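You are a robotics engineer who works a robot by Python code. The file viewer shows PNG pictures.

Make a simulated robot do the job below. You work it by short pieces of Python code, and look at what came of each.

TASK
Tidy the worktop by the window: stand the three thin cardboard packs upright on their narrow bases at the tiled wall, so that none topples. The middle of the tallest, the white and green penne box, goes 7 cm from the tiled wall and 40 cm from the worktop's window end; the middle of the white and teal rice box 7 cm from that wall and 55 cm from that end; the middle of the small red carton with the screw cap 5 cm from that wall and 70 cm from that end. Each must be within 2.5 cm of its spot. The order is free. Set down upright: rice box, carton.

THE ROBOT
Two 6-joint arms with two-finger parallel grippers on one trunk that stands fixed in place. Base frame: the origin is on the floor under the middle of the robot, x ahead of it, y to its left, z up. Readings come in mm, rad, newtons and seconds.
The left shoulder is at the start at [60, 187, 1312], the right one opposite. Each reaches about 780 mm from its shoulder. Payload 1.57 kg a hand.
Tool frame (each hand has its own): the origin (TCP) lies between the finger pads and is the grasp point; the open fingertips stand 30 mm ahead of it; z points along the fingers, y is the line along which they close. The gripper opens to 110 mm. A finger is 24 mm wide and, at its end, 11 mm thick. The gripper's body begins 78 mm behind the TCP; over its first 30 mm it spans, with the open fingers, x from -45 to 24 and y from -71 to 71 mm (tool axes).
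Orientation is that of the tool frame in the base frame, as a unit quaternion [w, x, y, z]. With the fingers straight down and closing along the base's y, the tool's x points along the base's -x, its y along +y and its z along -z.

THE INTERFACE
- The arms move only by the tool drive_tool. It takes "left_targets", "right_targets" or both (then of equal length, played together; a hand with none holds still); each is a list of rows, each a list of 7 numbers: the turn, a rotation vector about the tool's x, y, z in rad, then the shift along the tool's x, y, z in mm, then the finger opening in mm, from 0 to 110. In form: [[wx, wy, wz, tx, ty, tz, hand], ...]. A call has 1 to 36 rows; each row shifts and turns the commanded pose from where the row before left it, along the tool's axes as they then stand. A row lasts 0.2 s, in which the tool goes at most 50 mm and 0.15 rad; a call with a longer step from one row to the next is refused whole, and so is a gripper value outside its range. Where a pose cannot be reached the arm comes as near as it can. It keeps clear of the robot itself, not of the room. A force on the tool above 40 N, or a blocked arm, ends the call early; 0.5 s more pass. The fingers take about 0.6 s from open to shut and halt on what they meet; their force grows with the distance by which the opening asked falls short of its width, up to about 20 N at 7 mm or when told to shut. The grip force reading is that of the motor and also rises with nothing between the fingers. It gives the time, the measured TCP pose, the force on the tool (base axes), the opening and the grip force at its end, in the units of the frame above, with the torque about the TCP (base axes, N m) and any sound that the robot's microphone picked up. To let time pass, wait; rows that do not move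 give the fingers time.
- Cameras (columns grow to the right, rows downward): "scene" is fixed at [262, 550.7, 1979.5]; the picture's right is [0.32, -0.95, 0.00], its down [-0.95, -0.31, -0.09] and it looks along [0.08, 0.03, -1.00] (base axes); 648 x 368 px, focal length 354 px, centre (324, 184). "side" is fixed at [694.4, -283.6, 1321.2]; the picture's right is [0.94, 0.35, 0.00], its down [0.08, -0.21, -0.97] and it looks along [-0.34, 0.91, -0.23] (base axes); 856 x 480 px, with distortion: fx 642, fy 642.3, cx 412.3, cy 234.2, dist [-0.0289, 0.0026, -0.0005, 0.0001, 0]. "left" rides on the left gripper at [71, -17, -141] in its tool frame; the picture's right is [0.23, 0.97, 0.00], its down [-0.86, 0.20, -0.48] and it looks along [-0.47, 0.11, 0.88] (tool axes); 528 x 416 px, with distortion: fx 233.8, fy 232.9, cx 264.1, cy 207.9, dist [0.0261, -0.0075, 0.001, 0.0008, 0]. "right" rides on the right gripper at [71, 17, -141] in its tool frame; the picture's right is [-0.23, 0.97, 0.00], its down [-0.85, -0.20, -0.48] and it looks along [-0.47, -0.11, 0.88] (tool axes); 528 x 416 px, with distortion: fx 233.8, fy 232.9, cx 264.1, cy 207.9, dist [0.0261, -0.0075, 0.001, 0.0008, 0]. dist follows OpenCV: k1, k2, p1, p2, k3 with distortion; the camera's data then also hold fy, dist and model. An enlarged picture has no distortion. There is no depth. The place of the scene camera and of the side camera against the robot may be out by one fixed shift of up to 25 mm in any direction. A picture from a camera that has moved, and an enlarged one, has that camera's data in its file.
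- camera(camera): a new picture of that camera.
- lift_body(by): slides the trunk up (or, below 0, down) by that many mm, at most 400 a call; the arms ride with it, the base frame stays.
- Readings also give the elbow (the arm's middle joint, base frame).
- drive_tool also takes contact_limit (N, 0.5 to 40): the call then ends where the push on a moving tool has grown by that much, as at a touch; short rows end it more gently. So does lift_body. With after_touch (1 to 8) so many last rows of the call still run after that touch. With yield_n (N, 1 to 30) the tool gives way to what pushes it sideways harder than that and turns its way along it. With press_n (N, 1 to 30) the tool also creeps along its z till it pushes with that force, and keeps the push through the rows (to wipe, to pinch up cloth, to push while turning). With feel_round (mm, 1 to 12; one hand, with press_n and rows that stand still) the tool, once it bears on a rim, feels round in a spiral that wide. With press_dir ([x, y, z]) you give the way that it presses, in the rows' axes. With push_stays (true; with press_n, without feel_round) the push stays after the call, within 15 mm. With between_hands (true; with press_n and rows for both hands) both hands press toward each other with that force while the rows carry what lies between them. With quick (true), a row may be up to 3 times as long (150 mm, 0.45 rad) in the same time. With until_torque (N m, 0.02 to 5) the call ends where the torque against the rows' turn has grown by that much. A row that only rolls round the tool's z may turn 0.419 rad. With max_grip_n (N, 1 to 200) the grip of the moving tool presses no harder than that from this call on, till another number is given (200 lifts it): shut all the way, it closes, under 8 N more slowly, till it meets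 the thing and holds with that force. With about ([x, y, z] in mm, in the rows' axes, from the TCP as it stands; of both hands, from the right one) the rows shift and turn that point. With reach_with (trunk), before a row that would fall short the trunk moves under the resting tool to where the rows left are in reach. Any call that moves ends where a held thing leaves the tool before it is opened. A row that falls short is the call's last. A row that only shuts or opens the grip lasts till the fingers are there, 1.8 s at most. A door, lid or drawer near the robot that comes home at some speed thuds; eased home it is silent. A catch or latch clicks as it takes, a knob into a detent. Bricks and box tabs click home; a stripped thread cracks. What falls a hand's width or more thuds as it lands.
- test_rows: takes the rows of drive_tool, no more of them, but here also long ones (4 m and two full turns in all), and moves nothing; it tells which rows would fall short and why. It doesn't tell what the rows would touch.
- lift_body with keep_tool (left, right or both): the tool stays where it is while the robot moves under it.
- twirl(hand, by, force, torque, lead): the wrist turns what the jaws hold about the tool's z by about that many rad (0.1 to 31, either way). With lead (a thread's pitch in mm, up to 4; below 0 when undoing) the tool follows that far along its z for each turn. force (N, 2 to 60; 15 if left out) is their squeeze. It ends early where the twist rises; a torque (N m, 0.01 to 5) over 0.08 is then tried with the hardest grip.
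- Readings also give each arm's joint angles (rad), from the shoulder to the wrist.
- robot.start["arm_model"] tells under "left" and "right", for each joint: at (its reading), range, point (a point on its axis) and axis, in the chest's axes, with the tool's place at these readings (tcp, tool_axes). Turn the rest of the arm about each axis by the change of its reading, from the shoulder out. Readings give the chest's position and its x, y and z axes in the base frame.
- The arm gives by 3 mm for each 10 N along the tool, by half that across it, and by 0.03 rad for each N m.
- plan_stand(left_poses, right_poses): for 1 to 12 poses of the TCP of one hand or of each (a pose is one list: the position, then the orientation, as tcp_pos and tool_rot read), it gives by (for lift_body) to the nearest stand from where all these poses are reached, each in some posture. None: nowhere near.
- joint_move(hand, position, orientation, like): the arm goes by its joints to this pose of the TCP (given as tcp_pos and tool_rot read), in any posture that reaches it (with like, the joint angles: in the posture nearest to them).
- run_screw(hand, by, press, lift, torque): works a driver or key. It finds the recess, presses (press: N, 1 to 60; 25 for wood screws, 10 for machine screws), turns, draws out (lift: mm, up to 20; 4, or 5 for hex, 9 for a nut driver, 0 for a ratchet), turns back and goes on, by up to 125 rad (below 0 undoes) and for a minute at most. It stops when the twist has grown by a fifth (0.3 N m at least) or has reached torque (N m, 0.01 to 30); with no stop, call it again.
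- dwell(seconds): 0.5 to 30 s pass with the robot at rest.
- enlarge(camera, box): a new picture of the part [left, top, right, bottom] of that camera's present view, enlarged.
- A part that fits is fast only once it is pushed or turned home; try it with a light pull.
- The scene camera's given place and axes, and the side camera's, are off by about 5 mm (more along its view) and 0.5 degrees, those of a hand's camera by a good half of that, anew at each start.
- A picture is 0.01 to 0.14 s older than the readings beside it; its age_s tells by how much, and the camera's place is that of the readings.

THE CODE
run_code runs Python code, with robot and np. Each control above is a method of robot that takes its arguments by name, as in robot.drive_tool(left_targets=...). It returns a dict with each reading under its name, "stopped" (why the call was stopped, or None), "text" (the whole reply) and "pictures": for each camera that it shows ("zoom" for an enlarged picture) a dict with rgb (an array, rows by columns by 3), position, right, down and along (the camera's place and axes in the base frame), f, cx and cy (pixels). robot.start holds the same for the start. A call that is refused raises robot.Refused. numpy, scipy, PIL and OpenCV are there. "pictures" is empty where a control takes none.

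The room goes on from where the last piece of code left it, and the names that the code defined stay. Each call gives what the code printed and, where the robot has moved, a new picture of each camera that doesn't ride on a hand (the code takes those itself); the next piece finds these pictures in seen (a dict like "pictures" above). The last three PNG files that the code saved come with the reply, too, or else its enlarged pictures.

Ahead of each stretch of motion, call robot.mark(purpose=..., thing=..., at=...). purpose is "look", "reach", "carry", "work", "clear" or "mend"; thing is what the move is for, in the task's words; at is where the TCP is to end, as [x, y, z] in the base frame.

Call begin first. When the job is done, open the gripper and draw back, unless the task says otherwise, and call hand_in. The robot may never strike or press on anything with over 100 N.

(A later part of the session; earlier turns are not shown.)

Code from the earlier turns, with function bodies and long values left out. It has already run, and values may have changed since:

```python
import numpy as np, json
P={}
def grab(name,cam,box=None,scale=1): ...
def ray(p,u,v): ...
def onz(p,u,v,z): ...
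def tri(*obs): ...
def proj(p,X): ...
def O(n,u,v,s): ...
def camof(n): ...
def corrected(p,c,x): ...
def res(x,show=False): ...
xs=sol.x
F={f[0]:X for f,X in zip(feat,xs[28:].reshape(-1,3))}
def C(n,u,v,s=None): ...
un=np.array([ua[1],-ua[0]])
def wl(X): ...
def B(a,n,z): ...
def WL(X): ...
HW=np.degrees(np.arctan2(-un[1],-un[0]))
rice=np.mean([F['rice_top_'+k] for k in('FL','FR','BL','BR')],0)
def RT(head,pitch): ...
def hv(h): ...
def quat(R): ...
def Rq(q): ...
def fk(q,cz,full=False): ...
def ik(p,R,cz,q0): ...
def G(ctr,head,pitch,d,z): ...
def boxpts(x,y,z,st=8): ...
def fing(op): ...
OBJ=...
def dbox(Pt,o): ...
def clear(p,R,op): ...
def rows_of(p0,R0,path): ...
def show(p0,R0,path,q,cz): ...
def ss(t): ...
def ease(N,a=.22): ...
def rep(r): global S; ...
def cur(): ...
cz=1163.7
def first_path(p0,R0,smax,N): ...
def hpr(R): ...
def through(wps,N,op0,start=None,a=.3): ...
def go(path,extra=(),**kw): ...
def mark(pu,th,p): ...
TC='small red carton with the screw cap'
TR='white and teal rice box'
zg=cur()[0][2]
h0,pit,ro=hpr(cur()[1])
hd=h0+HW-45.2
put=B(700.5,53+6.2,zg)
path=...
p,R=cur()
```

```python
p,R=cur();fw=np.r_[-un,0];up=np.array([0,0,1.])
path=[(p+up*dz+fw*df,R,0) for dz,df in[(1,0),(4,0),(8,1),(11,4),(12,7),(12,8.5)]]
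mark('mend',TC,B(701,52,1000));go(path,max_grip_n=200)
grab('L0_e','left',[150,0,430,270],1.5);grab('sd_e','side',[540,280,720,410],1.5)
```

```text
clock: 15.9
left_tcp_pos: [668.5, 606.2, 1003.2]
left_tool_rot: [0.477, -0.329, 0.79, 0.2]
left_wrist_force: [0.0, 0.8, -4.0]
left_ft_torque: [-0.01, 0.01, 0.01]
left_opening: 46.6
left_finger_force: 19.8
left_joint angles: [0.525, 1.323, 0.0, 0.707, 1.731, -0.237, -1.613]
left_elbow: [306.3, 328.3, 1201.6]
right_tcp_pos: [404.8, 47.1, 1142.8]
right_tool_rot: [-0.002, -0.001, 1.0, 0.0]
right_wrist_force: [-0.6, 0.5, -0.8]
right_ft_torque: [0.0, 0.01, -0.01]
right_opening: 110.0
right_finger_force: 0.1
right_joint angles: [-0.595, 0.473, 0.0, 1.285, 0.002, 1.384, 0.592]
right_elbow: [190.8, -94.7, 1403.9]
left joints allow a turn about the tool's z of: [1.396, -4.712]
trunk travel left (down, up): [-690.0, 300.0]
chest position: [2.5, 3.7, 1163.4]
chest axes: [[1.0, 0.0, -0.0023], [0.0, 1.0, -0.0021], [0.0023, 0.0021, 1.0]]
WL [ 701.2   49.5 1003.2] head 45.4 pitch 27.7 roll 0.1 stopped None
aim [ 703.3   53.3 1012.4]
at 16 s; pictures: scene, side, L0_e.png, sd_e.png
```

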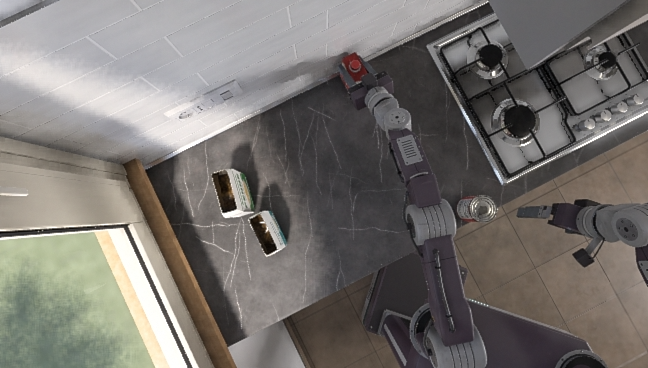

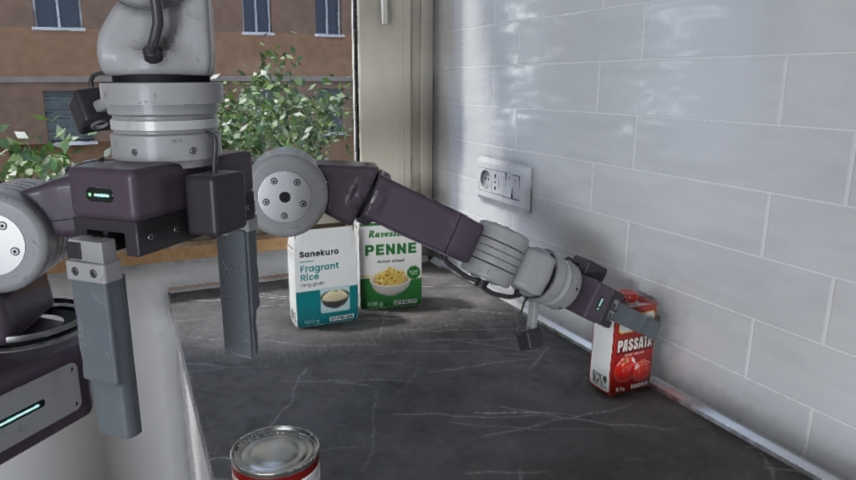

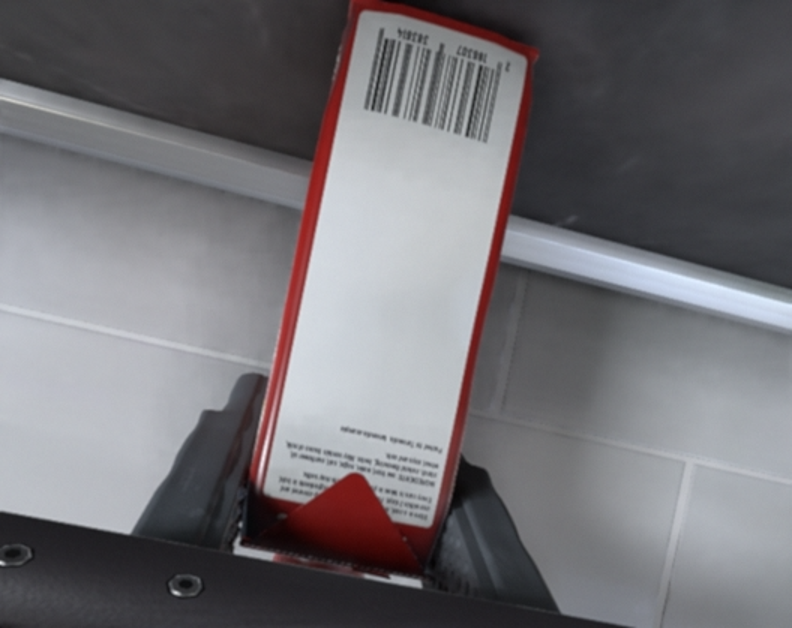

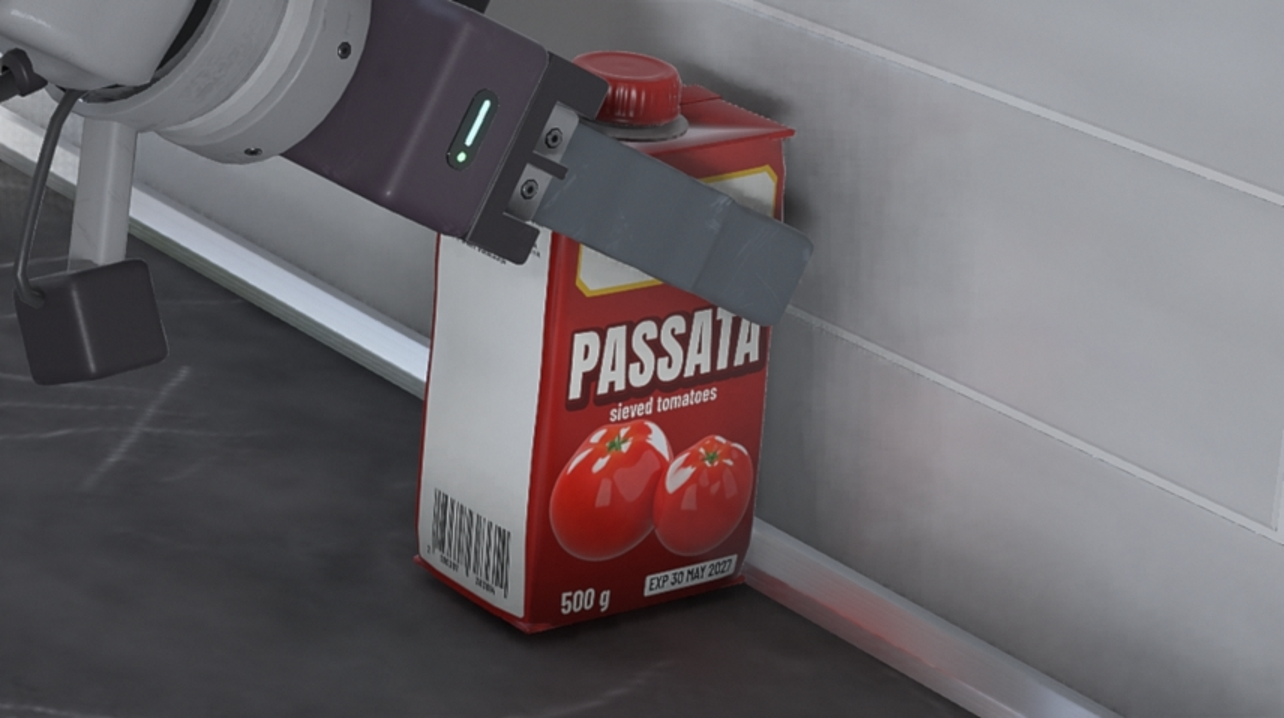

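```python
def setdown(thing,steps,lim=7):
    p,R=cur();mark('carry',thing,p-up*sum(steps))
    r=robot.drive_tool(left_targets=rows_of(p,R,[(p-up*d,R,0) for d in np.cumsum(steps)]),contact_limit=lim);global S;S=r
    print('down',WL(cur()[0]).round(1),r['left_wrist_force'],r['left_ft_torque'],r['stopped']);return r
def letgo(thing,op,back,rise,N=7):
    p,R=cur();h,pit,ro=hpr(R);e=p-hv(h)*back+up*rise
    mark('clear',thing,e)
    return go([(p,R,op)]+[(p+(e-p)*s,R,op) for s in ease(N,.35)])
r=setdown(TC,[2,2,1])
if r['left_wrist_force'][2]>-1.5:
    letgo(TC,85,88,35)
    grab('sc_f','scene',[310,45,418,106],2);grab('sd_f','side',[540,280,720,410],1.5)
```

```text
down [701.3  50.6 999.8] [-0.9, 0.3, 1.4] [0.08, -0.07, 0.01] None
clock: 19.2
left_tcp_pos: [604.4, 542.0, 1033.6]
left_tool_rot: [0.476, -0.329, 0.791, 0.2]
left_wrist_force: [-0.2, 0.2, 0.5]
left_ft_torque: [0.0, -0.01, 0.01]
left_opening: 85.4
left_finger_force: 0.1
left_joint angles: [0.473, 0.911, 0.0, 1.494, 0.73, -0.429, -0.534]
left_elbow: [278.8, 299.9, 1309.2]
right_tcp_pos: [404.8, 47.0, 1142.4]
right_tool_rot: [-0.002, -0.001, 1.0, -0.001]
right_wrist_force: [-0.1, -0.2, 0.1]
right_ft_torque: [0.03, 0.02, -0.01]
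right_opening: 110.0
right_finger_force: 0.2
right_joint angles: [-0.595, 0.478, 0.0, 1.278, 0.0, 1.386, 0.592]
right_elbow: [191.5, -98.7, 1401.5]
left joints allow a turn about the tool's z of: [2.443, -3.491]
trunk travel left (down, up): [-690.0, 300.0]
chest position: [2.2, 1.8, 1162.4]
chest axes: [[1.0, 0.0, -0.0016], [0.0, 1.0, -0.0015], [0.0016, 0.0015, 1.0]]
WL [ 700.6  140.2 1033.6] head 45.4 pitch 27.8 roll 0.2 stopped None
aim [ 701.   138.6 1034.8]
at 19 s; pictures: scene, side, sc_f.png, sd_f.png
```

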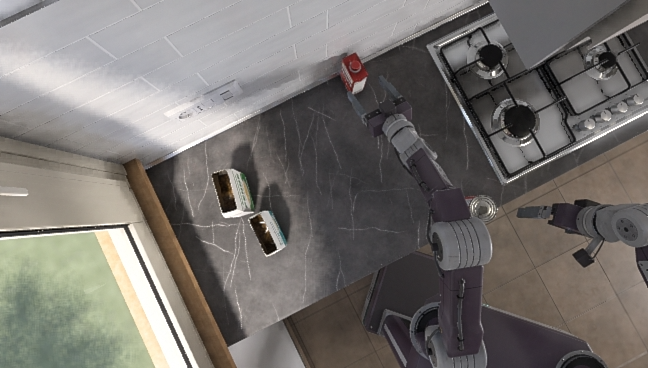

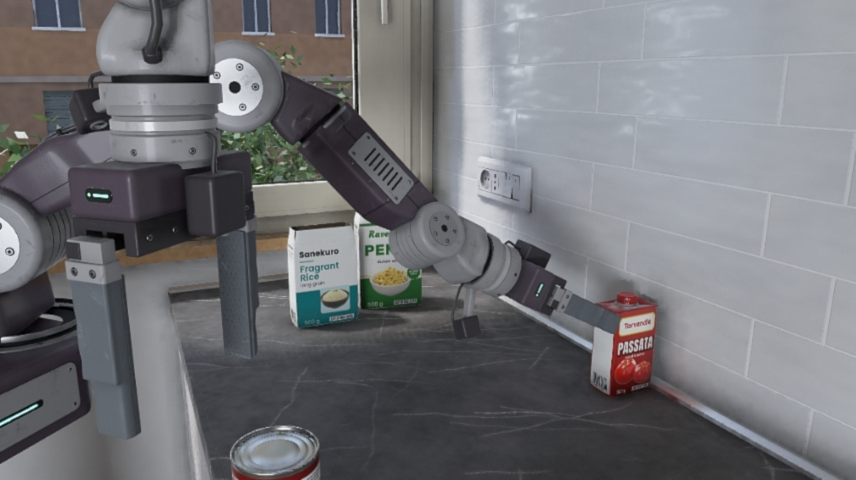

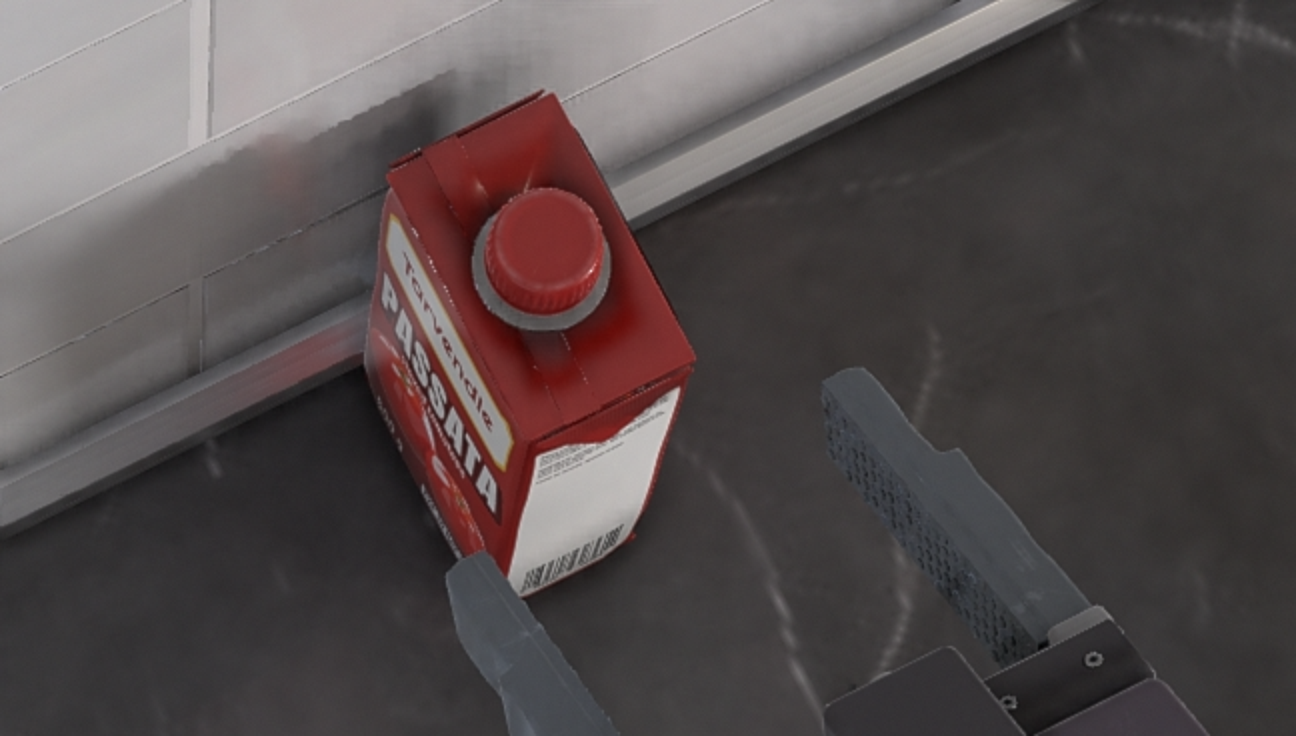

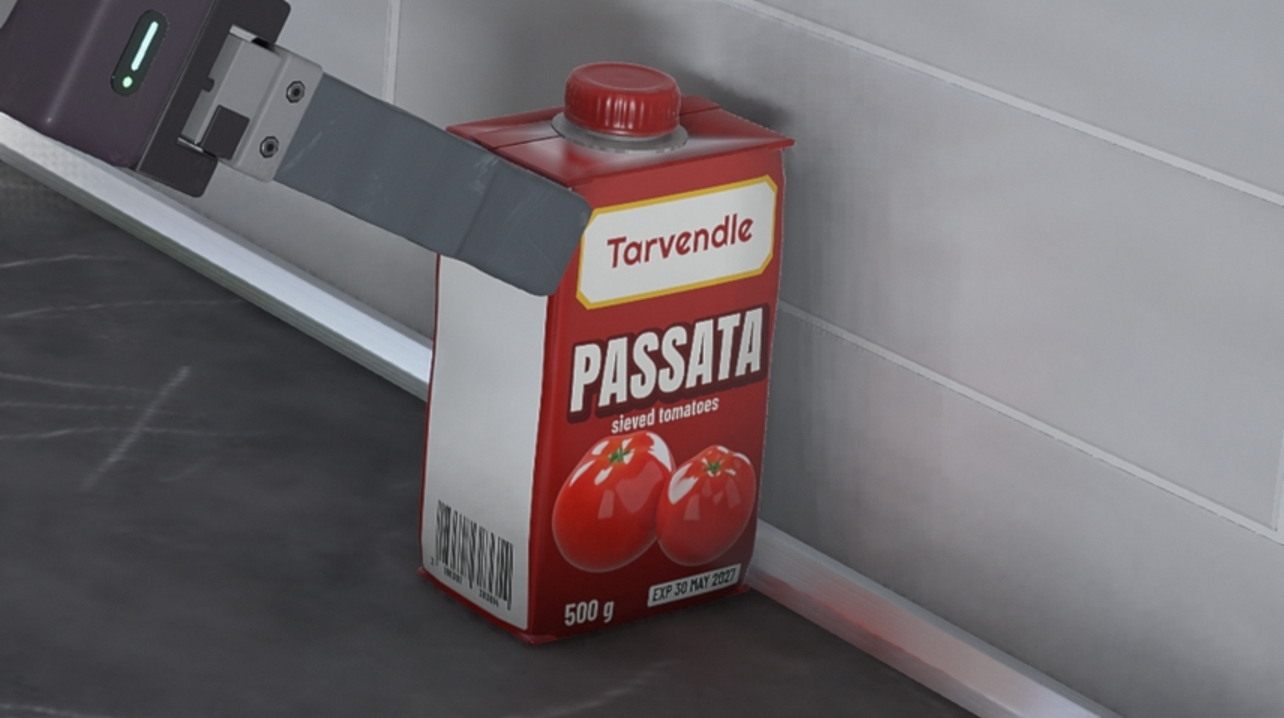

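```python
X,e=tri(C('sc_f',547,238),C('sd_f',624,77));print('carton',WL(X).round(1),e)
OBJ['cart']=[X[:2],HW,37,24,137]
path=through([(B(560,290,1050),50,36,88),(B(390,440,1062),50,40,90),(B(320,468,1060),47,40,90),(B(279,462,1052),45,38,90)],20,85)
q=show(*cur(),path,S['left_joint angles'],cz)
print(robot.test_rows(left_targets=rows_of(*cur(),path))['text'])
p2=through([(G(rice,45,33,62,1025)[0],45,33.5,88),(G(rice,45,31,19,1004)[0],45,31,76)],8,90,start=path[-1][:2])
show(*path[-1][:2],p2,q,cz)
```

```text
carton [ 700.6   52.  1036.1] [0.1, 0.1]
[ 698.  143. 1034.] 0.003 3 op85 [ 0.47  0.91  1.49  0.74 -0.43 -0.54] e0 {'cart': (27, 124), 'top': 108, 'wall': 111, 'win': 585}
[ 692.  150. 1035.] 0.010 10 op85 [ 0.48  0.89  1.54  0.71 -0.43 -0.51] e0 {'cart': (30, 130), 'top': 110, 'wall': 118, 'win': 580}
[ 681.  162. 1036.] 0.017 16 op85 [ 0.49  0.84  1.62  0.68 -0.45 -0.47] e0 {'cart': (41, 141), 'top': 111, 'wall': 129, 'win': 569}
[ 666.  179. 1038.] 0.023 23 op86 [ 0.51  0.78  1.72  0.63 -0.46 -0.42] e0 {'cart': (57, 156), 'top': 113, 'wall': 146, 'win': 555}
[ 646.  201. 1041.] 0.028 29 op86 [ 0.54  0.71  1.84  0.58 -0.47 -0.37] e0 {'top': 115, 'wall': 167, 'win': 536}
[ 622.  227. 1044.] 0.031 36 op87 [ 0.58  0.63  1.97  0.5  -0.49 -0.3 ] e0 {'top': 117, 'wall': 192, 'win': 512}
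[ 595.  255. 1047.] 0.028 39 op87 [ 0.64  0.55  2.11  0.39 -0.5  -0.22] e0 {'top': 120, 'wall': 219, 'win': 486}
[ 567.  283. 1049.] 0.021 39 op88 [ 0.72  0.47  2.23  0.26 -0.51 -0.13] e0 {'top': 122, 'wall': 247, 'win': 458}
[ 539.  311. 1052.] 0.017 40 op88 [ 0.82  0.39  2.34  0.09 -0.52 -0.04] e0 {'top': 124, 'wall': 275, 'win': 430}
[ 510.  338. 1055.] 0.017 40 op89 [ 0.94  0.33  2.43 -0.1  -0.53  0.05] e0 {'top': 127, 'wall': 302, 'win': 401}
[ 480.  365. 1057.] 0.016 40 op89 [ 1.08  0.27  2.5  -0.32 -0.53  0.15] e0 {'top': 129, 'wall': 329, 'win': 371}
[ 450.  391. 1060.] 0.013 40 op90 [ 1.25  0.22  2.54 -0.57 -0.55  0.26] e0 {'top': 132, 'wall': 355, 'win': 341}
[ 420.  416. 1061.] 0.009 39 op90 [ 1.42  0.2   2.56 -0.83 -0.57  0.37] e0 {'rice': (54, 96), 'top': 133, 'wall': 381, 'win': 311}
[ 390.  440. 1062.] 0.003 38 op90 [ 1.6   0.2   2.55 -1.07 -0.62  0.45] e0 {'rice': (25, 102), 'top': 134, 'wall': 405, 'win': 281}
[ 358.  458. 1062.] 0.018 37 op90 [ 1.76  0.24  2.48 -1.3  -0.68  0.54] e0 {'rice': (22, 113), 'top': 133, 'wall': 424, 'win': 247}
[ 329.  467. 1060.] 0.027 30 op90 [ 1.86  0.3   2.39 -1.47 -0.72  0.61] e0 {'rice': (29, 115), 'top': 132, 'wall': 434, 'win': 217}
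[ 308.  468. 1059.] 0.019 21 op90 [ 1.91  0.35  2.3  -1.56 -0.76  0.65] e0 {'rice': (30, 115), 'top': 130, 'wall': 436, 'win': 196}
[ 292.  466. 1055.] 0.020 17 op90 [ 1.94  0.41  2.23 -1.6  -0.79  0.66] e0 {'rice': (27, 112), 'top': 127, 'wall': 435, 'win': 179}
[ 282.  463. 1053.] 0.014 10 op90 [ 1.95  0.45  2.19 -1.61 -0.81  0.66] e0 {'rice': (29, 109), 'top': 125, 'wall': 432, 'win': 169}
[ 279.  462. 1052.] 0.005 3 op90 [ 1.96  0.46  2.17 -1.62 -0.81  0.66] e0 {'rice': (30, 108), 'top': 124, 'wall': 431, 'win': 165}
every row is in reach
[ 279.  459. 1050.] 0.006 4 op90 [ 1.95  0.47  2.17 -1.6  -0.82  0.65] e0 {'rice': (27, 104), 'top': 122, 'wall': 427, 'win': 165}
[ 279.  449. 1044.] 0.018 11 op90 [ 1.93  0.51  2.16 -1.54 -0.82  0.61] e0 {'rice': (22, 94), 'top': 117, 'wall': 418, 'win': 165}
[ 278.  434. 1035.] 0.027 18 op89 [ 1.9   0.56  2.14 -1.46 -0.83  0.55] e0 {'rice': (20, 78), 'top': 108, 'wall': 402, 'win': 164}
[ 278.  418. 1027.] 0.023 18 op88 [ 1.86  0.61  2.11 -1.39 -0.84  0.5 ] e0 {'rice': (20, 61), 'top': 100, 'wall': 386, 'win': 164}
[ 278.  402. 1018.] 0.020 18 op86 [ 1.83  0.67  2.08 -1.33 -0.85  0.46] e0 {'rice': (19, 43), 'top': 92, 'wall': 370, 'win': 164}
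[ 278.  386. 1010.] 0.017 18 op81 [ 1.79  0.71  2.04 -1.27 -0.85  0.44] e0 {'rice': (16, 26), 'top': 84, 'wall': 353, 'win': 164}
[ 278.  375. 1006.] 0.009 11 op77 [ 1.77  0.74  2.01 -1.24 -0.85  0.43] e0 {'rice': (15, 15), 'pen': (67, 140), 'top': 80, 'wall': 343, 'win': 164}
[ 278.  372. 1004.] 0.003 4 op76 [ 1.76  0.75  2.   -1.23 -0.85  0.43] e0 {'rice': (14, 11), 'pen': (64, 137), 'top': 78, 'wall': 339, 'win': 164}
at 19 s; pictures: scene, side
```

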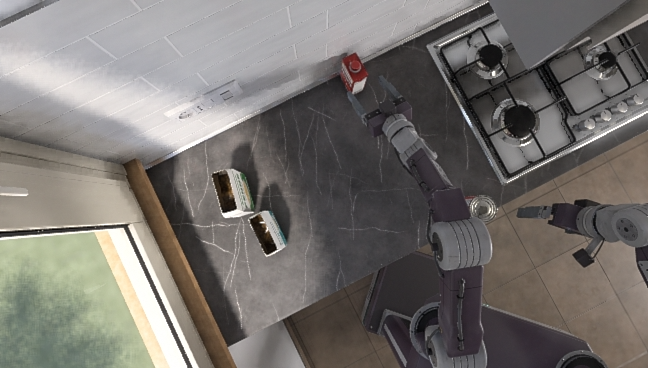

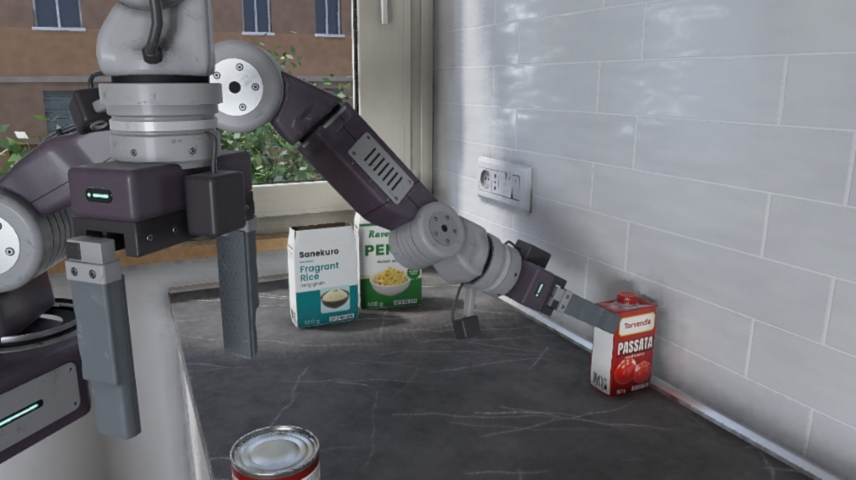

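```python
path=through([(B(555,285,1056),48,38,88),(B(390,428,1076),47,45,90),(B(322,462,1068),46,42,90),(B(279,460,1053),45,38,90)],20,85)
q=show(*cur(),path,S['left_joint angles'],cz)
worst=min(min(min(v) if isinstance(v,tuple) else v for v in clear(*x).values()) for x in path);print(worst)
if worst>=20:
    mark('reach',TR,G(rice,45,31,19,1004)[0]);go(path);grab('L0_g','left',scale=2)
    for k in F:
        if k.startswith('rice'): print(k,(proj(P['L0_g'],F[k])*2+.5).round())
```

```text
[ 698.  142. 1034.] 0.003 3 op85 [ 0.47  0.91  1.49  0.73 -0.42 -0.54] e0 {'cart': (27, 124), 'top': 108, 'wall': 110, 'win': 585}
[ 692.  149. 1035.] 0.010 10 op85 [ 0.48  0.89  1.54  0.71 -0.43 -0.51] e0 {'cart': (30, 130), 'top': 110, 'wall': 117, 'win': 579}
[ 680.  161. 1037.] 0.017 16 op85 [ 0.5   0.84  1.61  0.67 -0.43 -0.47] e0 {'cart': (39, 140), 'top': 112, 'wall': 128, 'win': 568}
[ 664.  177. 1040.] 0.023 23 op86 [ 0.52  0.78  1.71  0.61 -0.43 -0.42] e0 {'cart': (55, 154), 'top': 114, 'wall': 144, 'win': 552}
[ 644.  197. 1043.] 0.028 29 op86 [ 0.56  0.71  1.82  0.54 -0.44 -0.36] e0 {'top': 117, 'wall': 164, 'win': 532}
[ 618.  223. 1047.] 0.033 36 op87 [ 0.61  0.62  1.95  0.44 -0.43 -0.28] e0 {'top': 120, 'wall': 189, 'win': 507}
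[ 591.  250. 1051.] 0.032 39 op87 [ 0.68  0.53  2.07  0.31 -0.42 -0.19] e0 {'top': 124, 'wall': 216, 'win': 480}
[ 563.  277. 1055.] 0.029 39 op88 [ 0.76  0.45  2.18  0.16 -0.41 -0.1 ] e0 {'top': 127, 'wall': 243, 'win': 452}
[ 535.  304. 1059.] 0.028 39 op88 [ 0.85  0.37  2.28 -0.04 -0.39  0.02] e0 {'top': 131, 'wall': 271, 'win': 424}
[ 506.  331. 1064.] 0.030 40 op89 [ 0.97  0.3   2.35 -0.29 -0.37  0.18] e0 {'top': 135, 'wall': 298, 'win': 395}
[ 476.  357. 1068.] 0.028 40 op89 [ 1.11  0.23  2.39 -0.61 -0.35  0.39] e0 {'top': 139, 'wall': 325, 'win': 365}
[ 446.  383. 1072.] 0.024 40 op90 [ 1.26  0.18  2.42 -0.97 -0.37  0.63] e0 {'top': 143, 'wall': 351, 'win': 335}
[ 416.  408. 1075.] 0.017 39 op90 [ 1.41  0.16  2.42 -1.27 -0.43  0.8 ] e0 {'rice': (52, 93), 'top': 146, 'wall': 376, 'win': 304}
[ 386.  431. 1076.] 0.007 39 op90 [ 1.57  0.16  2.41 -1.47 -0.51  0.87] e0 {'rice': (22, 99), 'top': 146, 'wall': 400, 'win': 274}
[ 353.  450. 1073.] 0.021 37 op90 [ 1.73  0.21  2.37 -1.57 -0.61  0.83] e0 {'rice': (12, 109), 'top': 144, 'wall': 419, 'win': 241}
[ 327.  461. 1069.] 0.029 29 op90 [ 1.84  0.27  2.32 -1.61 -0.69  0.78] e0 {'rice': (22, 115), 'top': 140, 'wall': 430, 'win': 214}
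[ 307.  464. 1064.] 0.027 21 op90 [ 1.9   0.34  2.27 -1.63 -0.74  0.74] e0 {'rice': (25, 114), 'top': 135, 'wall': 433, 'win': 194}
[ 291.  462. 1058.] 0.026 16 op90 [ 1.93  0.41  2.21 -1.62 -0.78  0.7 ] e0 {'rice': (24, 111), 'top': 130, 'wall': 432, 'win': 178}
[ 282.  461. 1054.] 0.018 10 op90 [ 1.95  0.45  2.18 -1.62 -0.8   0.68] e0 {'rice': (27, 108), 'top': 126, 'wall': 429, 'win': 168}
[ 279.  460. 1053.] 0.006 3 op90 [ 1.95  0.46  2.17 -1.62 -0.81  0.67] e0 {'rice': (28, 107), 'top': 125, 'wall': 429, 'win': 165}
12
at 19 s; pictures: none, as the robot has not moved
```

```python
path=through([(B(560,290,1056),48,38,88),(B(400,440,1074),47,45,90),(B(328,471,1066),46,42,90),(B(279,461,1053),45,38,90)],20,85)
q=S['left_joint angles'];mx=0
for x in path: q,e=ik(x[0],x[1],cz,q);mx=max(mx,q[3])
worst=min(min(min(v) if isinstance(v,tuple) else v for v in clear(*x).values()) for x in path);print(worst,mx)
if worst>=20 and mx<2.52:
    mark('reach',TR,G(rice,45,31,19,1004)[0]);go(path);grab('L0_g','left',scale=2)
    for k in F:
        if k.startswith('rice'): print(k,(proj(P['L0_g'],F[k])*2+.5).round())
```

```text
26 2.478798261426984
clock: 24.3
left_tcp_pos: [77.5, 611.3, 1050.3]
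left_tool_rot: [0.406, -0.344, 0.83, 0.168]
left_wrist_force: [0.1, 0.0, -0.6]
left_ft_torque: [0.0, 0.02, -0.02]
left_opening: 88.4
left_finger_force: 0.0
left_joint angles: [1.958, 0.459, 0.0, 2.173, -1.616, -0.813, 0.667]
left_elbow: [3.6, 333.3, 1404.5]
right_tcp_pos: [403.1, 46.8, 1144.4]
right_tool_rot: [-0.001, -0.001, 1.0, 0.0]
right_wrist_force: [0.7, 0.7, -0.4]
right_ft_torque: [0.0, -0.04, -0.05]
right_opening: 110.0
right_finger_force: 0.0
right_joint angles: [-0.593, 0.48, 0.0, 1.276, 0.002, 1.386, 0.59]
right_elbow: [194.6, -97.0, 1400.5]
left joints allow a turn about the tool's z of: [3.665, -2.269]
trunk travel left (down, up): [-690.0, 300.0]
chest position: [0.3, 2.5, 1164.1]
chest axes: [[1.0, 0.0, 0.0001], [0.0, 1.0, -0.0016], [-0.0001, 0.0016, 1.0]]
WL [ 276.7  460.8 1050.3] head 45.0 pitch 37.9 roll -0.0 stopped None
aim [ 279.  461. 1053.]
rice_top_FL [472. 468.]
rice_top_FR [467. 474.]
rice_top_BL [540. 480.]
rice_top_BR [516. 482.]
rice_bot_FL [532. 129.]
rice_bot_FR [509. 242.]
at 24 s; pictures: scene, side, L0_g.png
```

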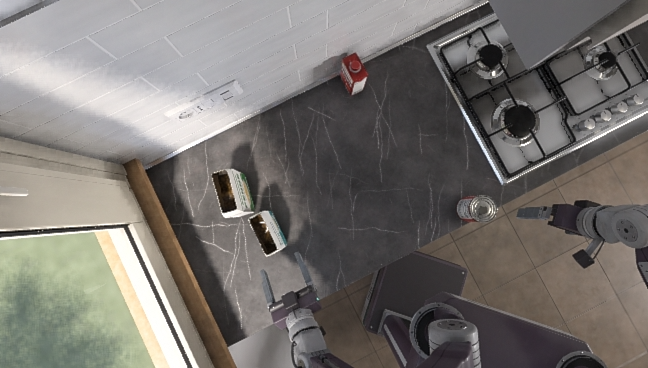

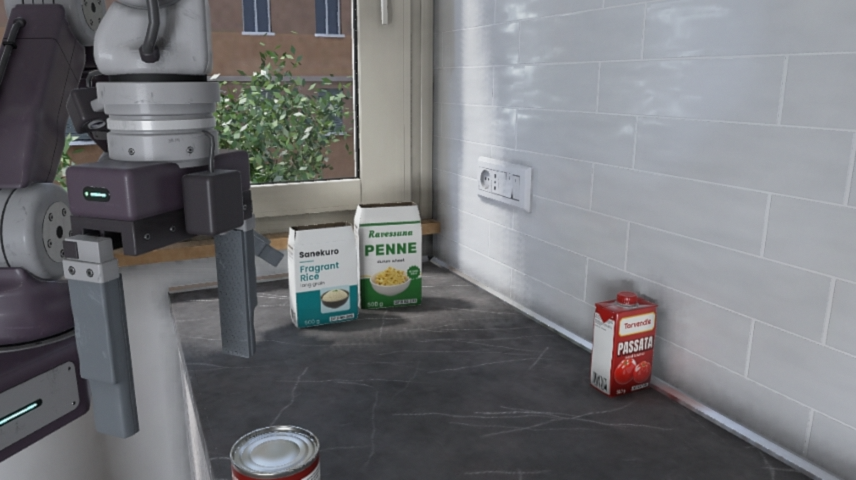

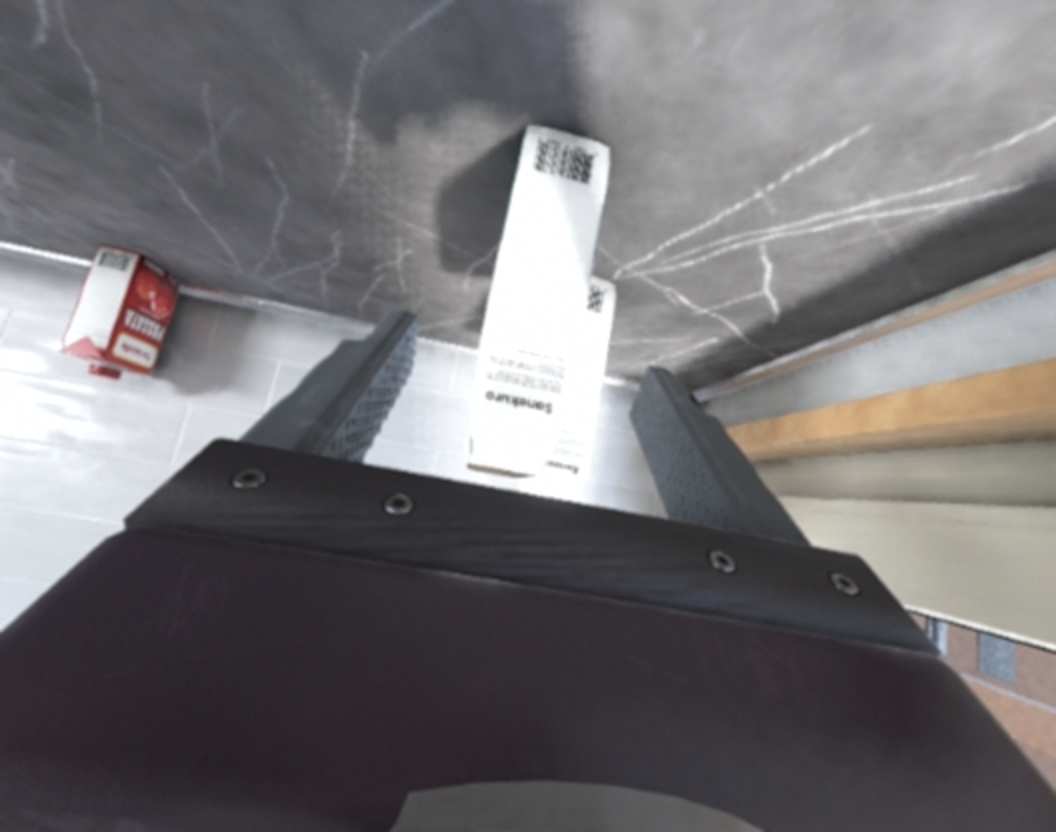

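```python
b=[WL(onz(*C('L0_g',*uv),900)) for uv in[(527,125),(610,146)]];print(np.round(b,1),WL(rice))
rice=B(279,353,1072)
pg=G(rice,45,31,19,1005)[0]
mark('reach',TR,pg)
go(through([(G(rice,45,33,62,1025)[0],45,33.5,88),(pg,45,31,72)],8,88),extra=[[0,0,0,0,0,0,0]]*2)
grab('L0_h','left',scale=1.5);grab('sd_h','side',[230,195,440,345],1.5);grab('sc_h','scene',[200,170,350,290],2)
```

```text
[[302.  406.6 900. ]
 [258.9 407.5 900. ]] [ 278.41875697  352.7104726  1071.68970079]
clock: 27.2
left_tcp_pos: [143.4, 671.2, 1006.3]
left_tool_rot: [0.456, -0.333, 0.804, 0.189]
left_wrist_force: [0.1, 1.2, -0.2]
left_mean force: [-1.23, 1.41, 0.94]
left_ft_torque: [0.37, -0.26, 0.15]
left_opening: 47.4
left_finger_force: 20.2
left_joint angles: [1.758, 0.731, 0.0, 2.026, -1.218, -0.853, 0.419]
left_elbow: [19.5, 398.7, 1352.3]
right_tcp_pos: [403.0, 46.9, 1144.4]
right_tool_rot: [-0.001, -0.001, 1.0, 0.0]
right_wrist_force: [-0.1, -0.1, -0.6]
right_mean force: [-0.26, 0.52, 0.38]
right_ft_torque: [0.01, -0.01, 0.02]
right_opening: 110.0
right_finger_force: 0.1
right_joint angles: [-0.592, 0.478, 0.0, 1.278, 0.002, 1.386, 0.59]
right_elbow: [194.6, -97.0, 1400.5]
left joints allow a turn about the tool's z of: [3.316, -2.443]
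trunk travel left (down, up): [-690.0, 300.0]
chest position: [0.3, 3.0, 1164.1]
chest axes: [[1.0, 0.0001, 0.0002], [-0.0001, 1.0, -0.002], [-0.0002, 0.002, 1.0]]
WL [ 281.6  371.8 1006.3] head 45.0 pitch 30.9 roll 0.0 stopped None
aim [ 278.9  372.  1005. ]
at 27 s; pictures: scene, side, L0_h.png, sd_h.png, sc_h.png
```

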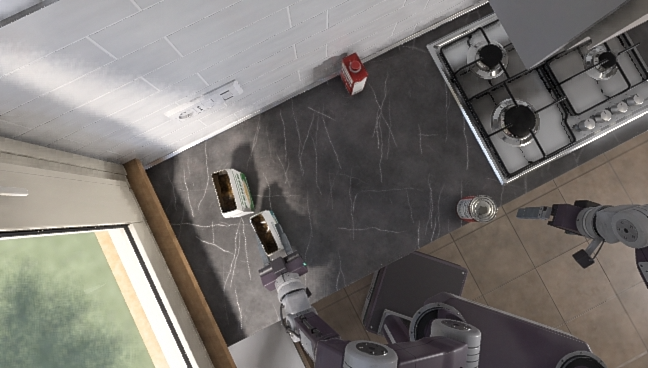

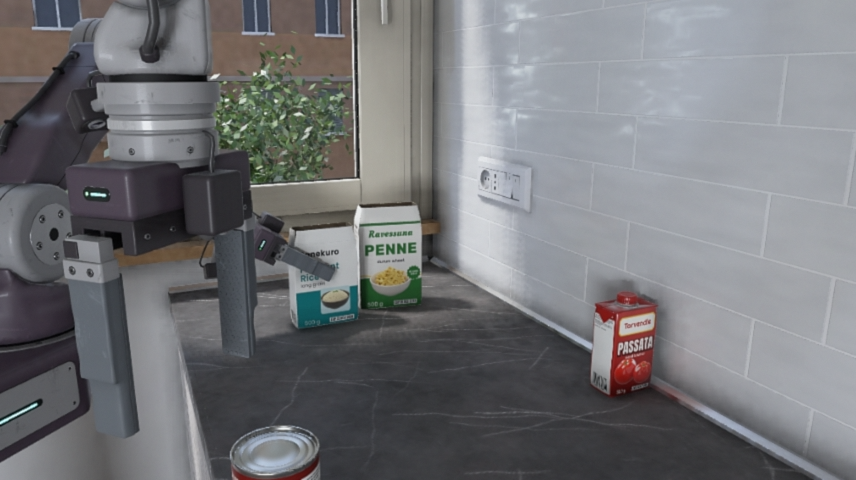

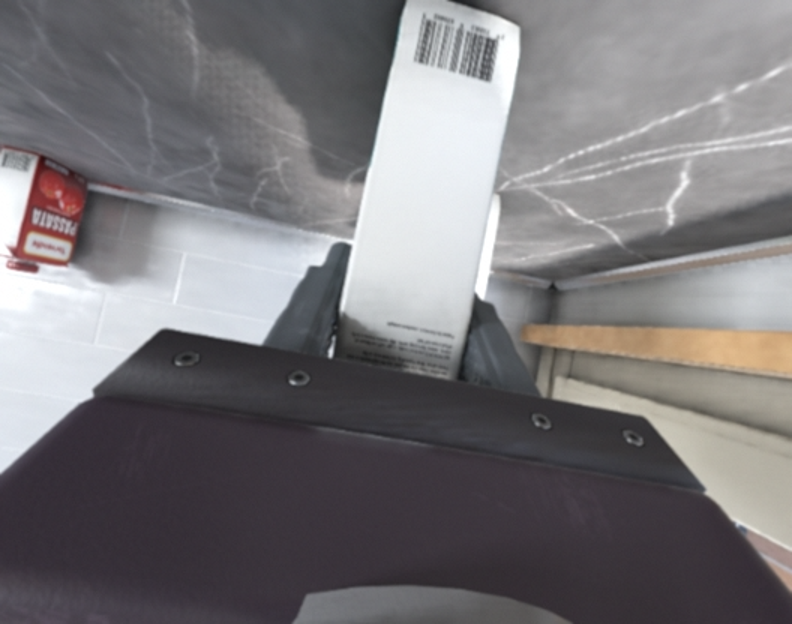

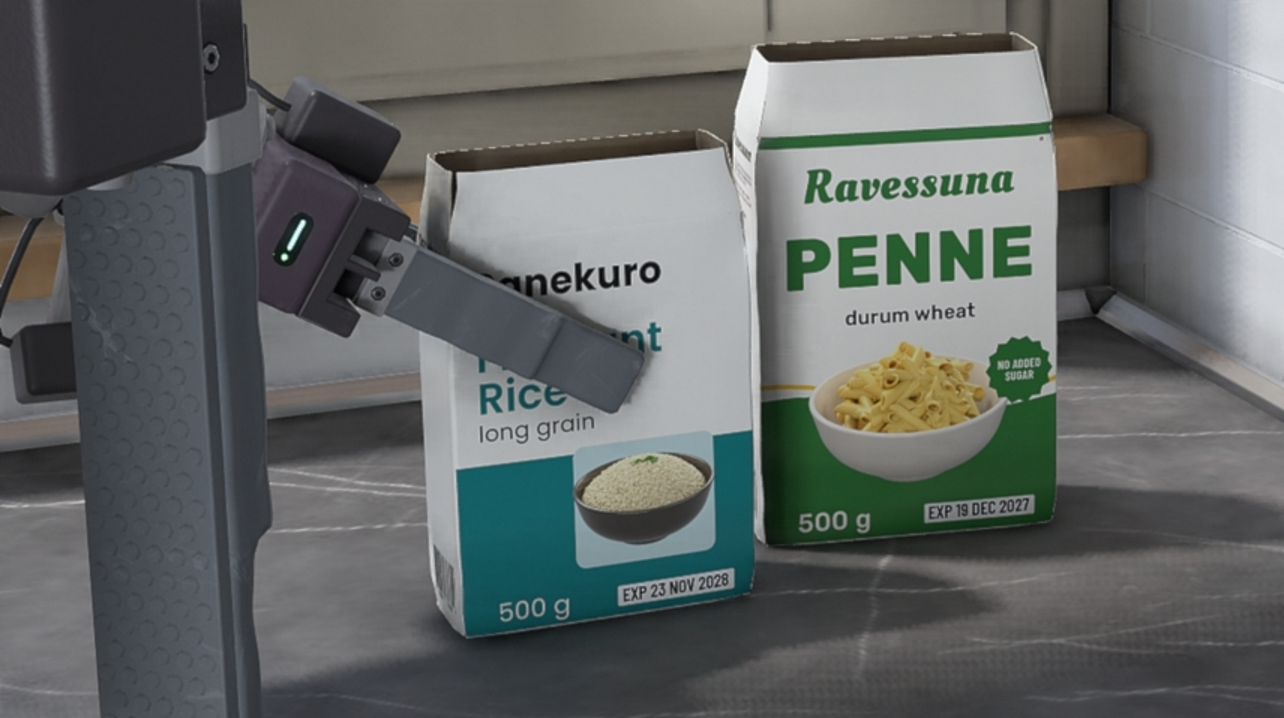

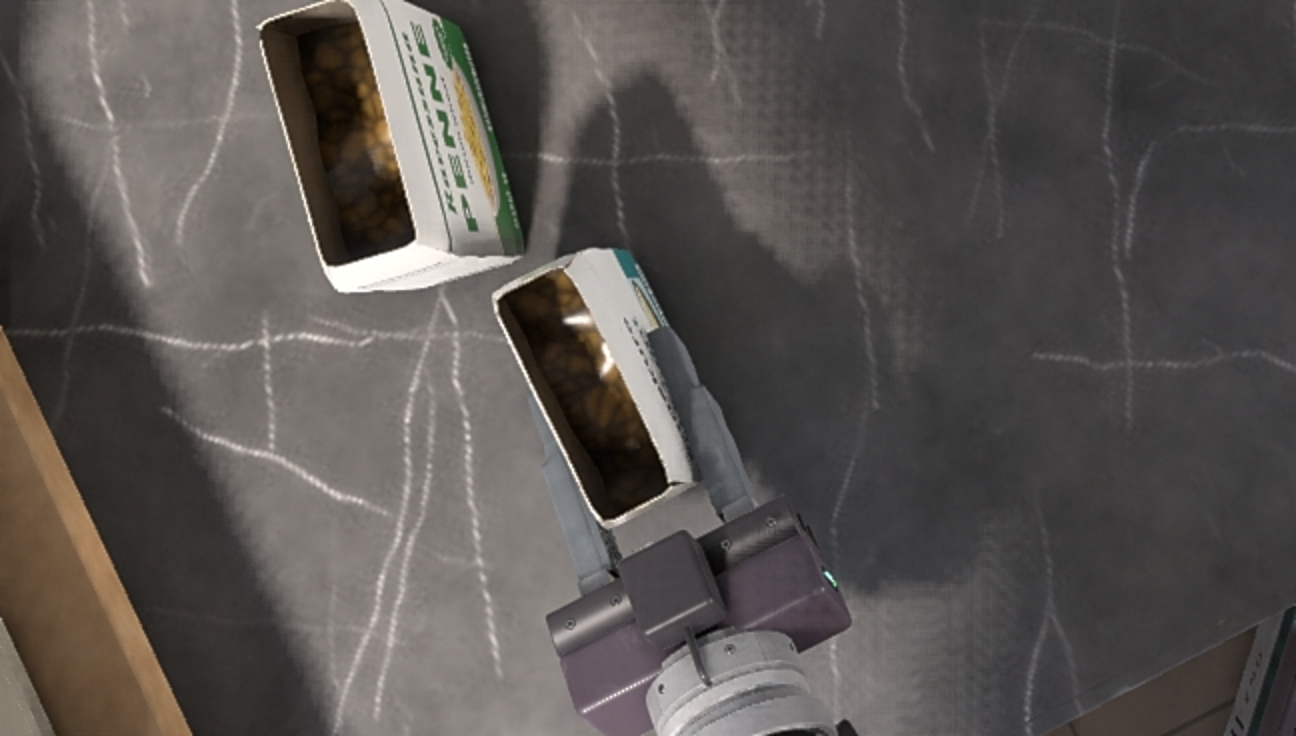

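```python
pgr,Rgr=cur();zg=pgr[2];h0,pit,ro=hpr(Rgr);a0,n0,_=WL(pgr)
mark('carry',TR,B(550,92,zg))
go(through([(B(a0+2,n0,zg+15),h0,pit,0),(B(a0+22,n0-2,zg+28),h0,pit,0)],6,0))
grab('L0_i','left',scale=1.5);grab('sd_i','side',[230,195,440,345],1.5)
```

```text
clock: 29.2
left_tcp_pos: [159.6, 658.0, 1033.6]
left_tool_rot: [0.453, -0.333, 0.805, 0.188]
left_wrist_force: [0.3, -0.2, -5.4]
left_ft_torque: [-0.09, 0.06, 0.0]
left_opening: 47.4
left_finger_force: 20.6
left_joint angles: [1.717, 0.613, 0.0, 2.11, -1.211, -0.824, 0.457]
left_elbow: [30.3, 377.6, 1377.7]
right_tcp_pos: [403.6, 47.3, 1144.2]
right_tool_rot: [-0.002, -0.001, 1.0, -0.001]
right_wrist_force: [-0.5, -0.1, -0.3]
right_ft_torque: [-0.01, 0.01, 0.0]
right_opening: 110.0
right_finger_force: 0.1
right_joint angles: [-0.592, 0.478, 0.0, 1.279, 0.002, 1.386, 0.588]
right_elbow: [192.6, -99.0, 1403.2]
left joints allow a turn about the tool's z of: [3.491, -2.443]
trunk travel left (down, up): [-690.0, 300.0]
chest position: [0.2, 3.1, 1162.7]
chest axes: [[1.0, 0.0, -0.0003], [0.0, 1.0, -0.0026], [0.0003, 0.0026, 1.0]]
WL [ 302.4  369.9 1033.6] head 45.0 pitch 31.2 roll 0.1 stopped None
aim [ 303.6  369.8 1034.3]
at 29 s; pictures: scene, side, L0_i.png, sd_i.png
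```

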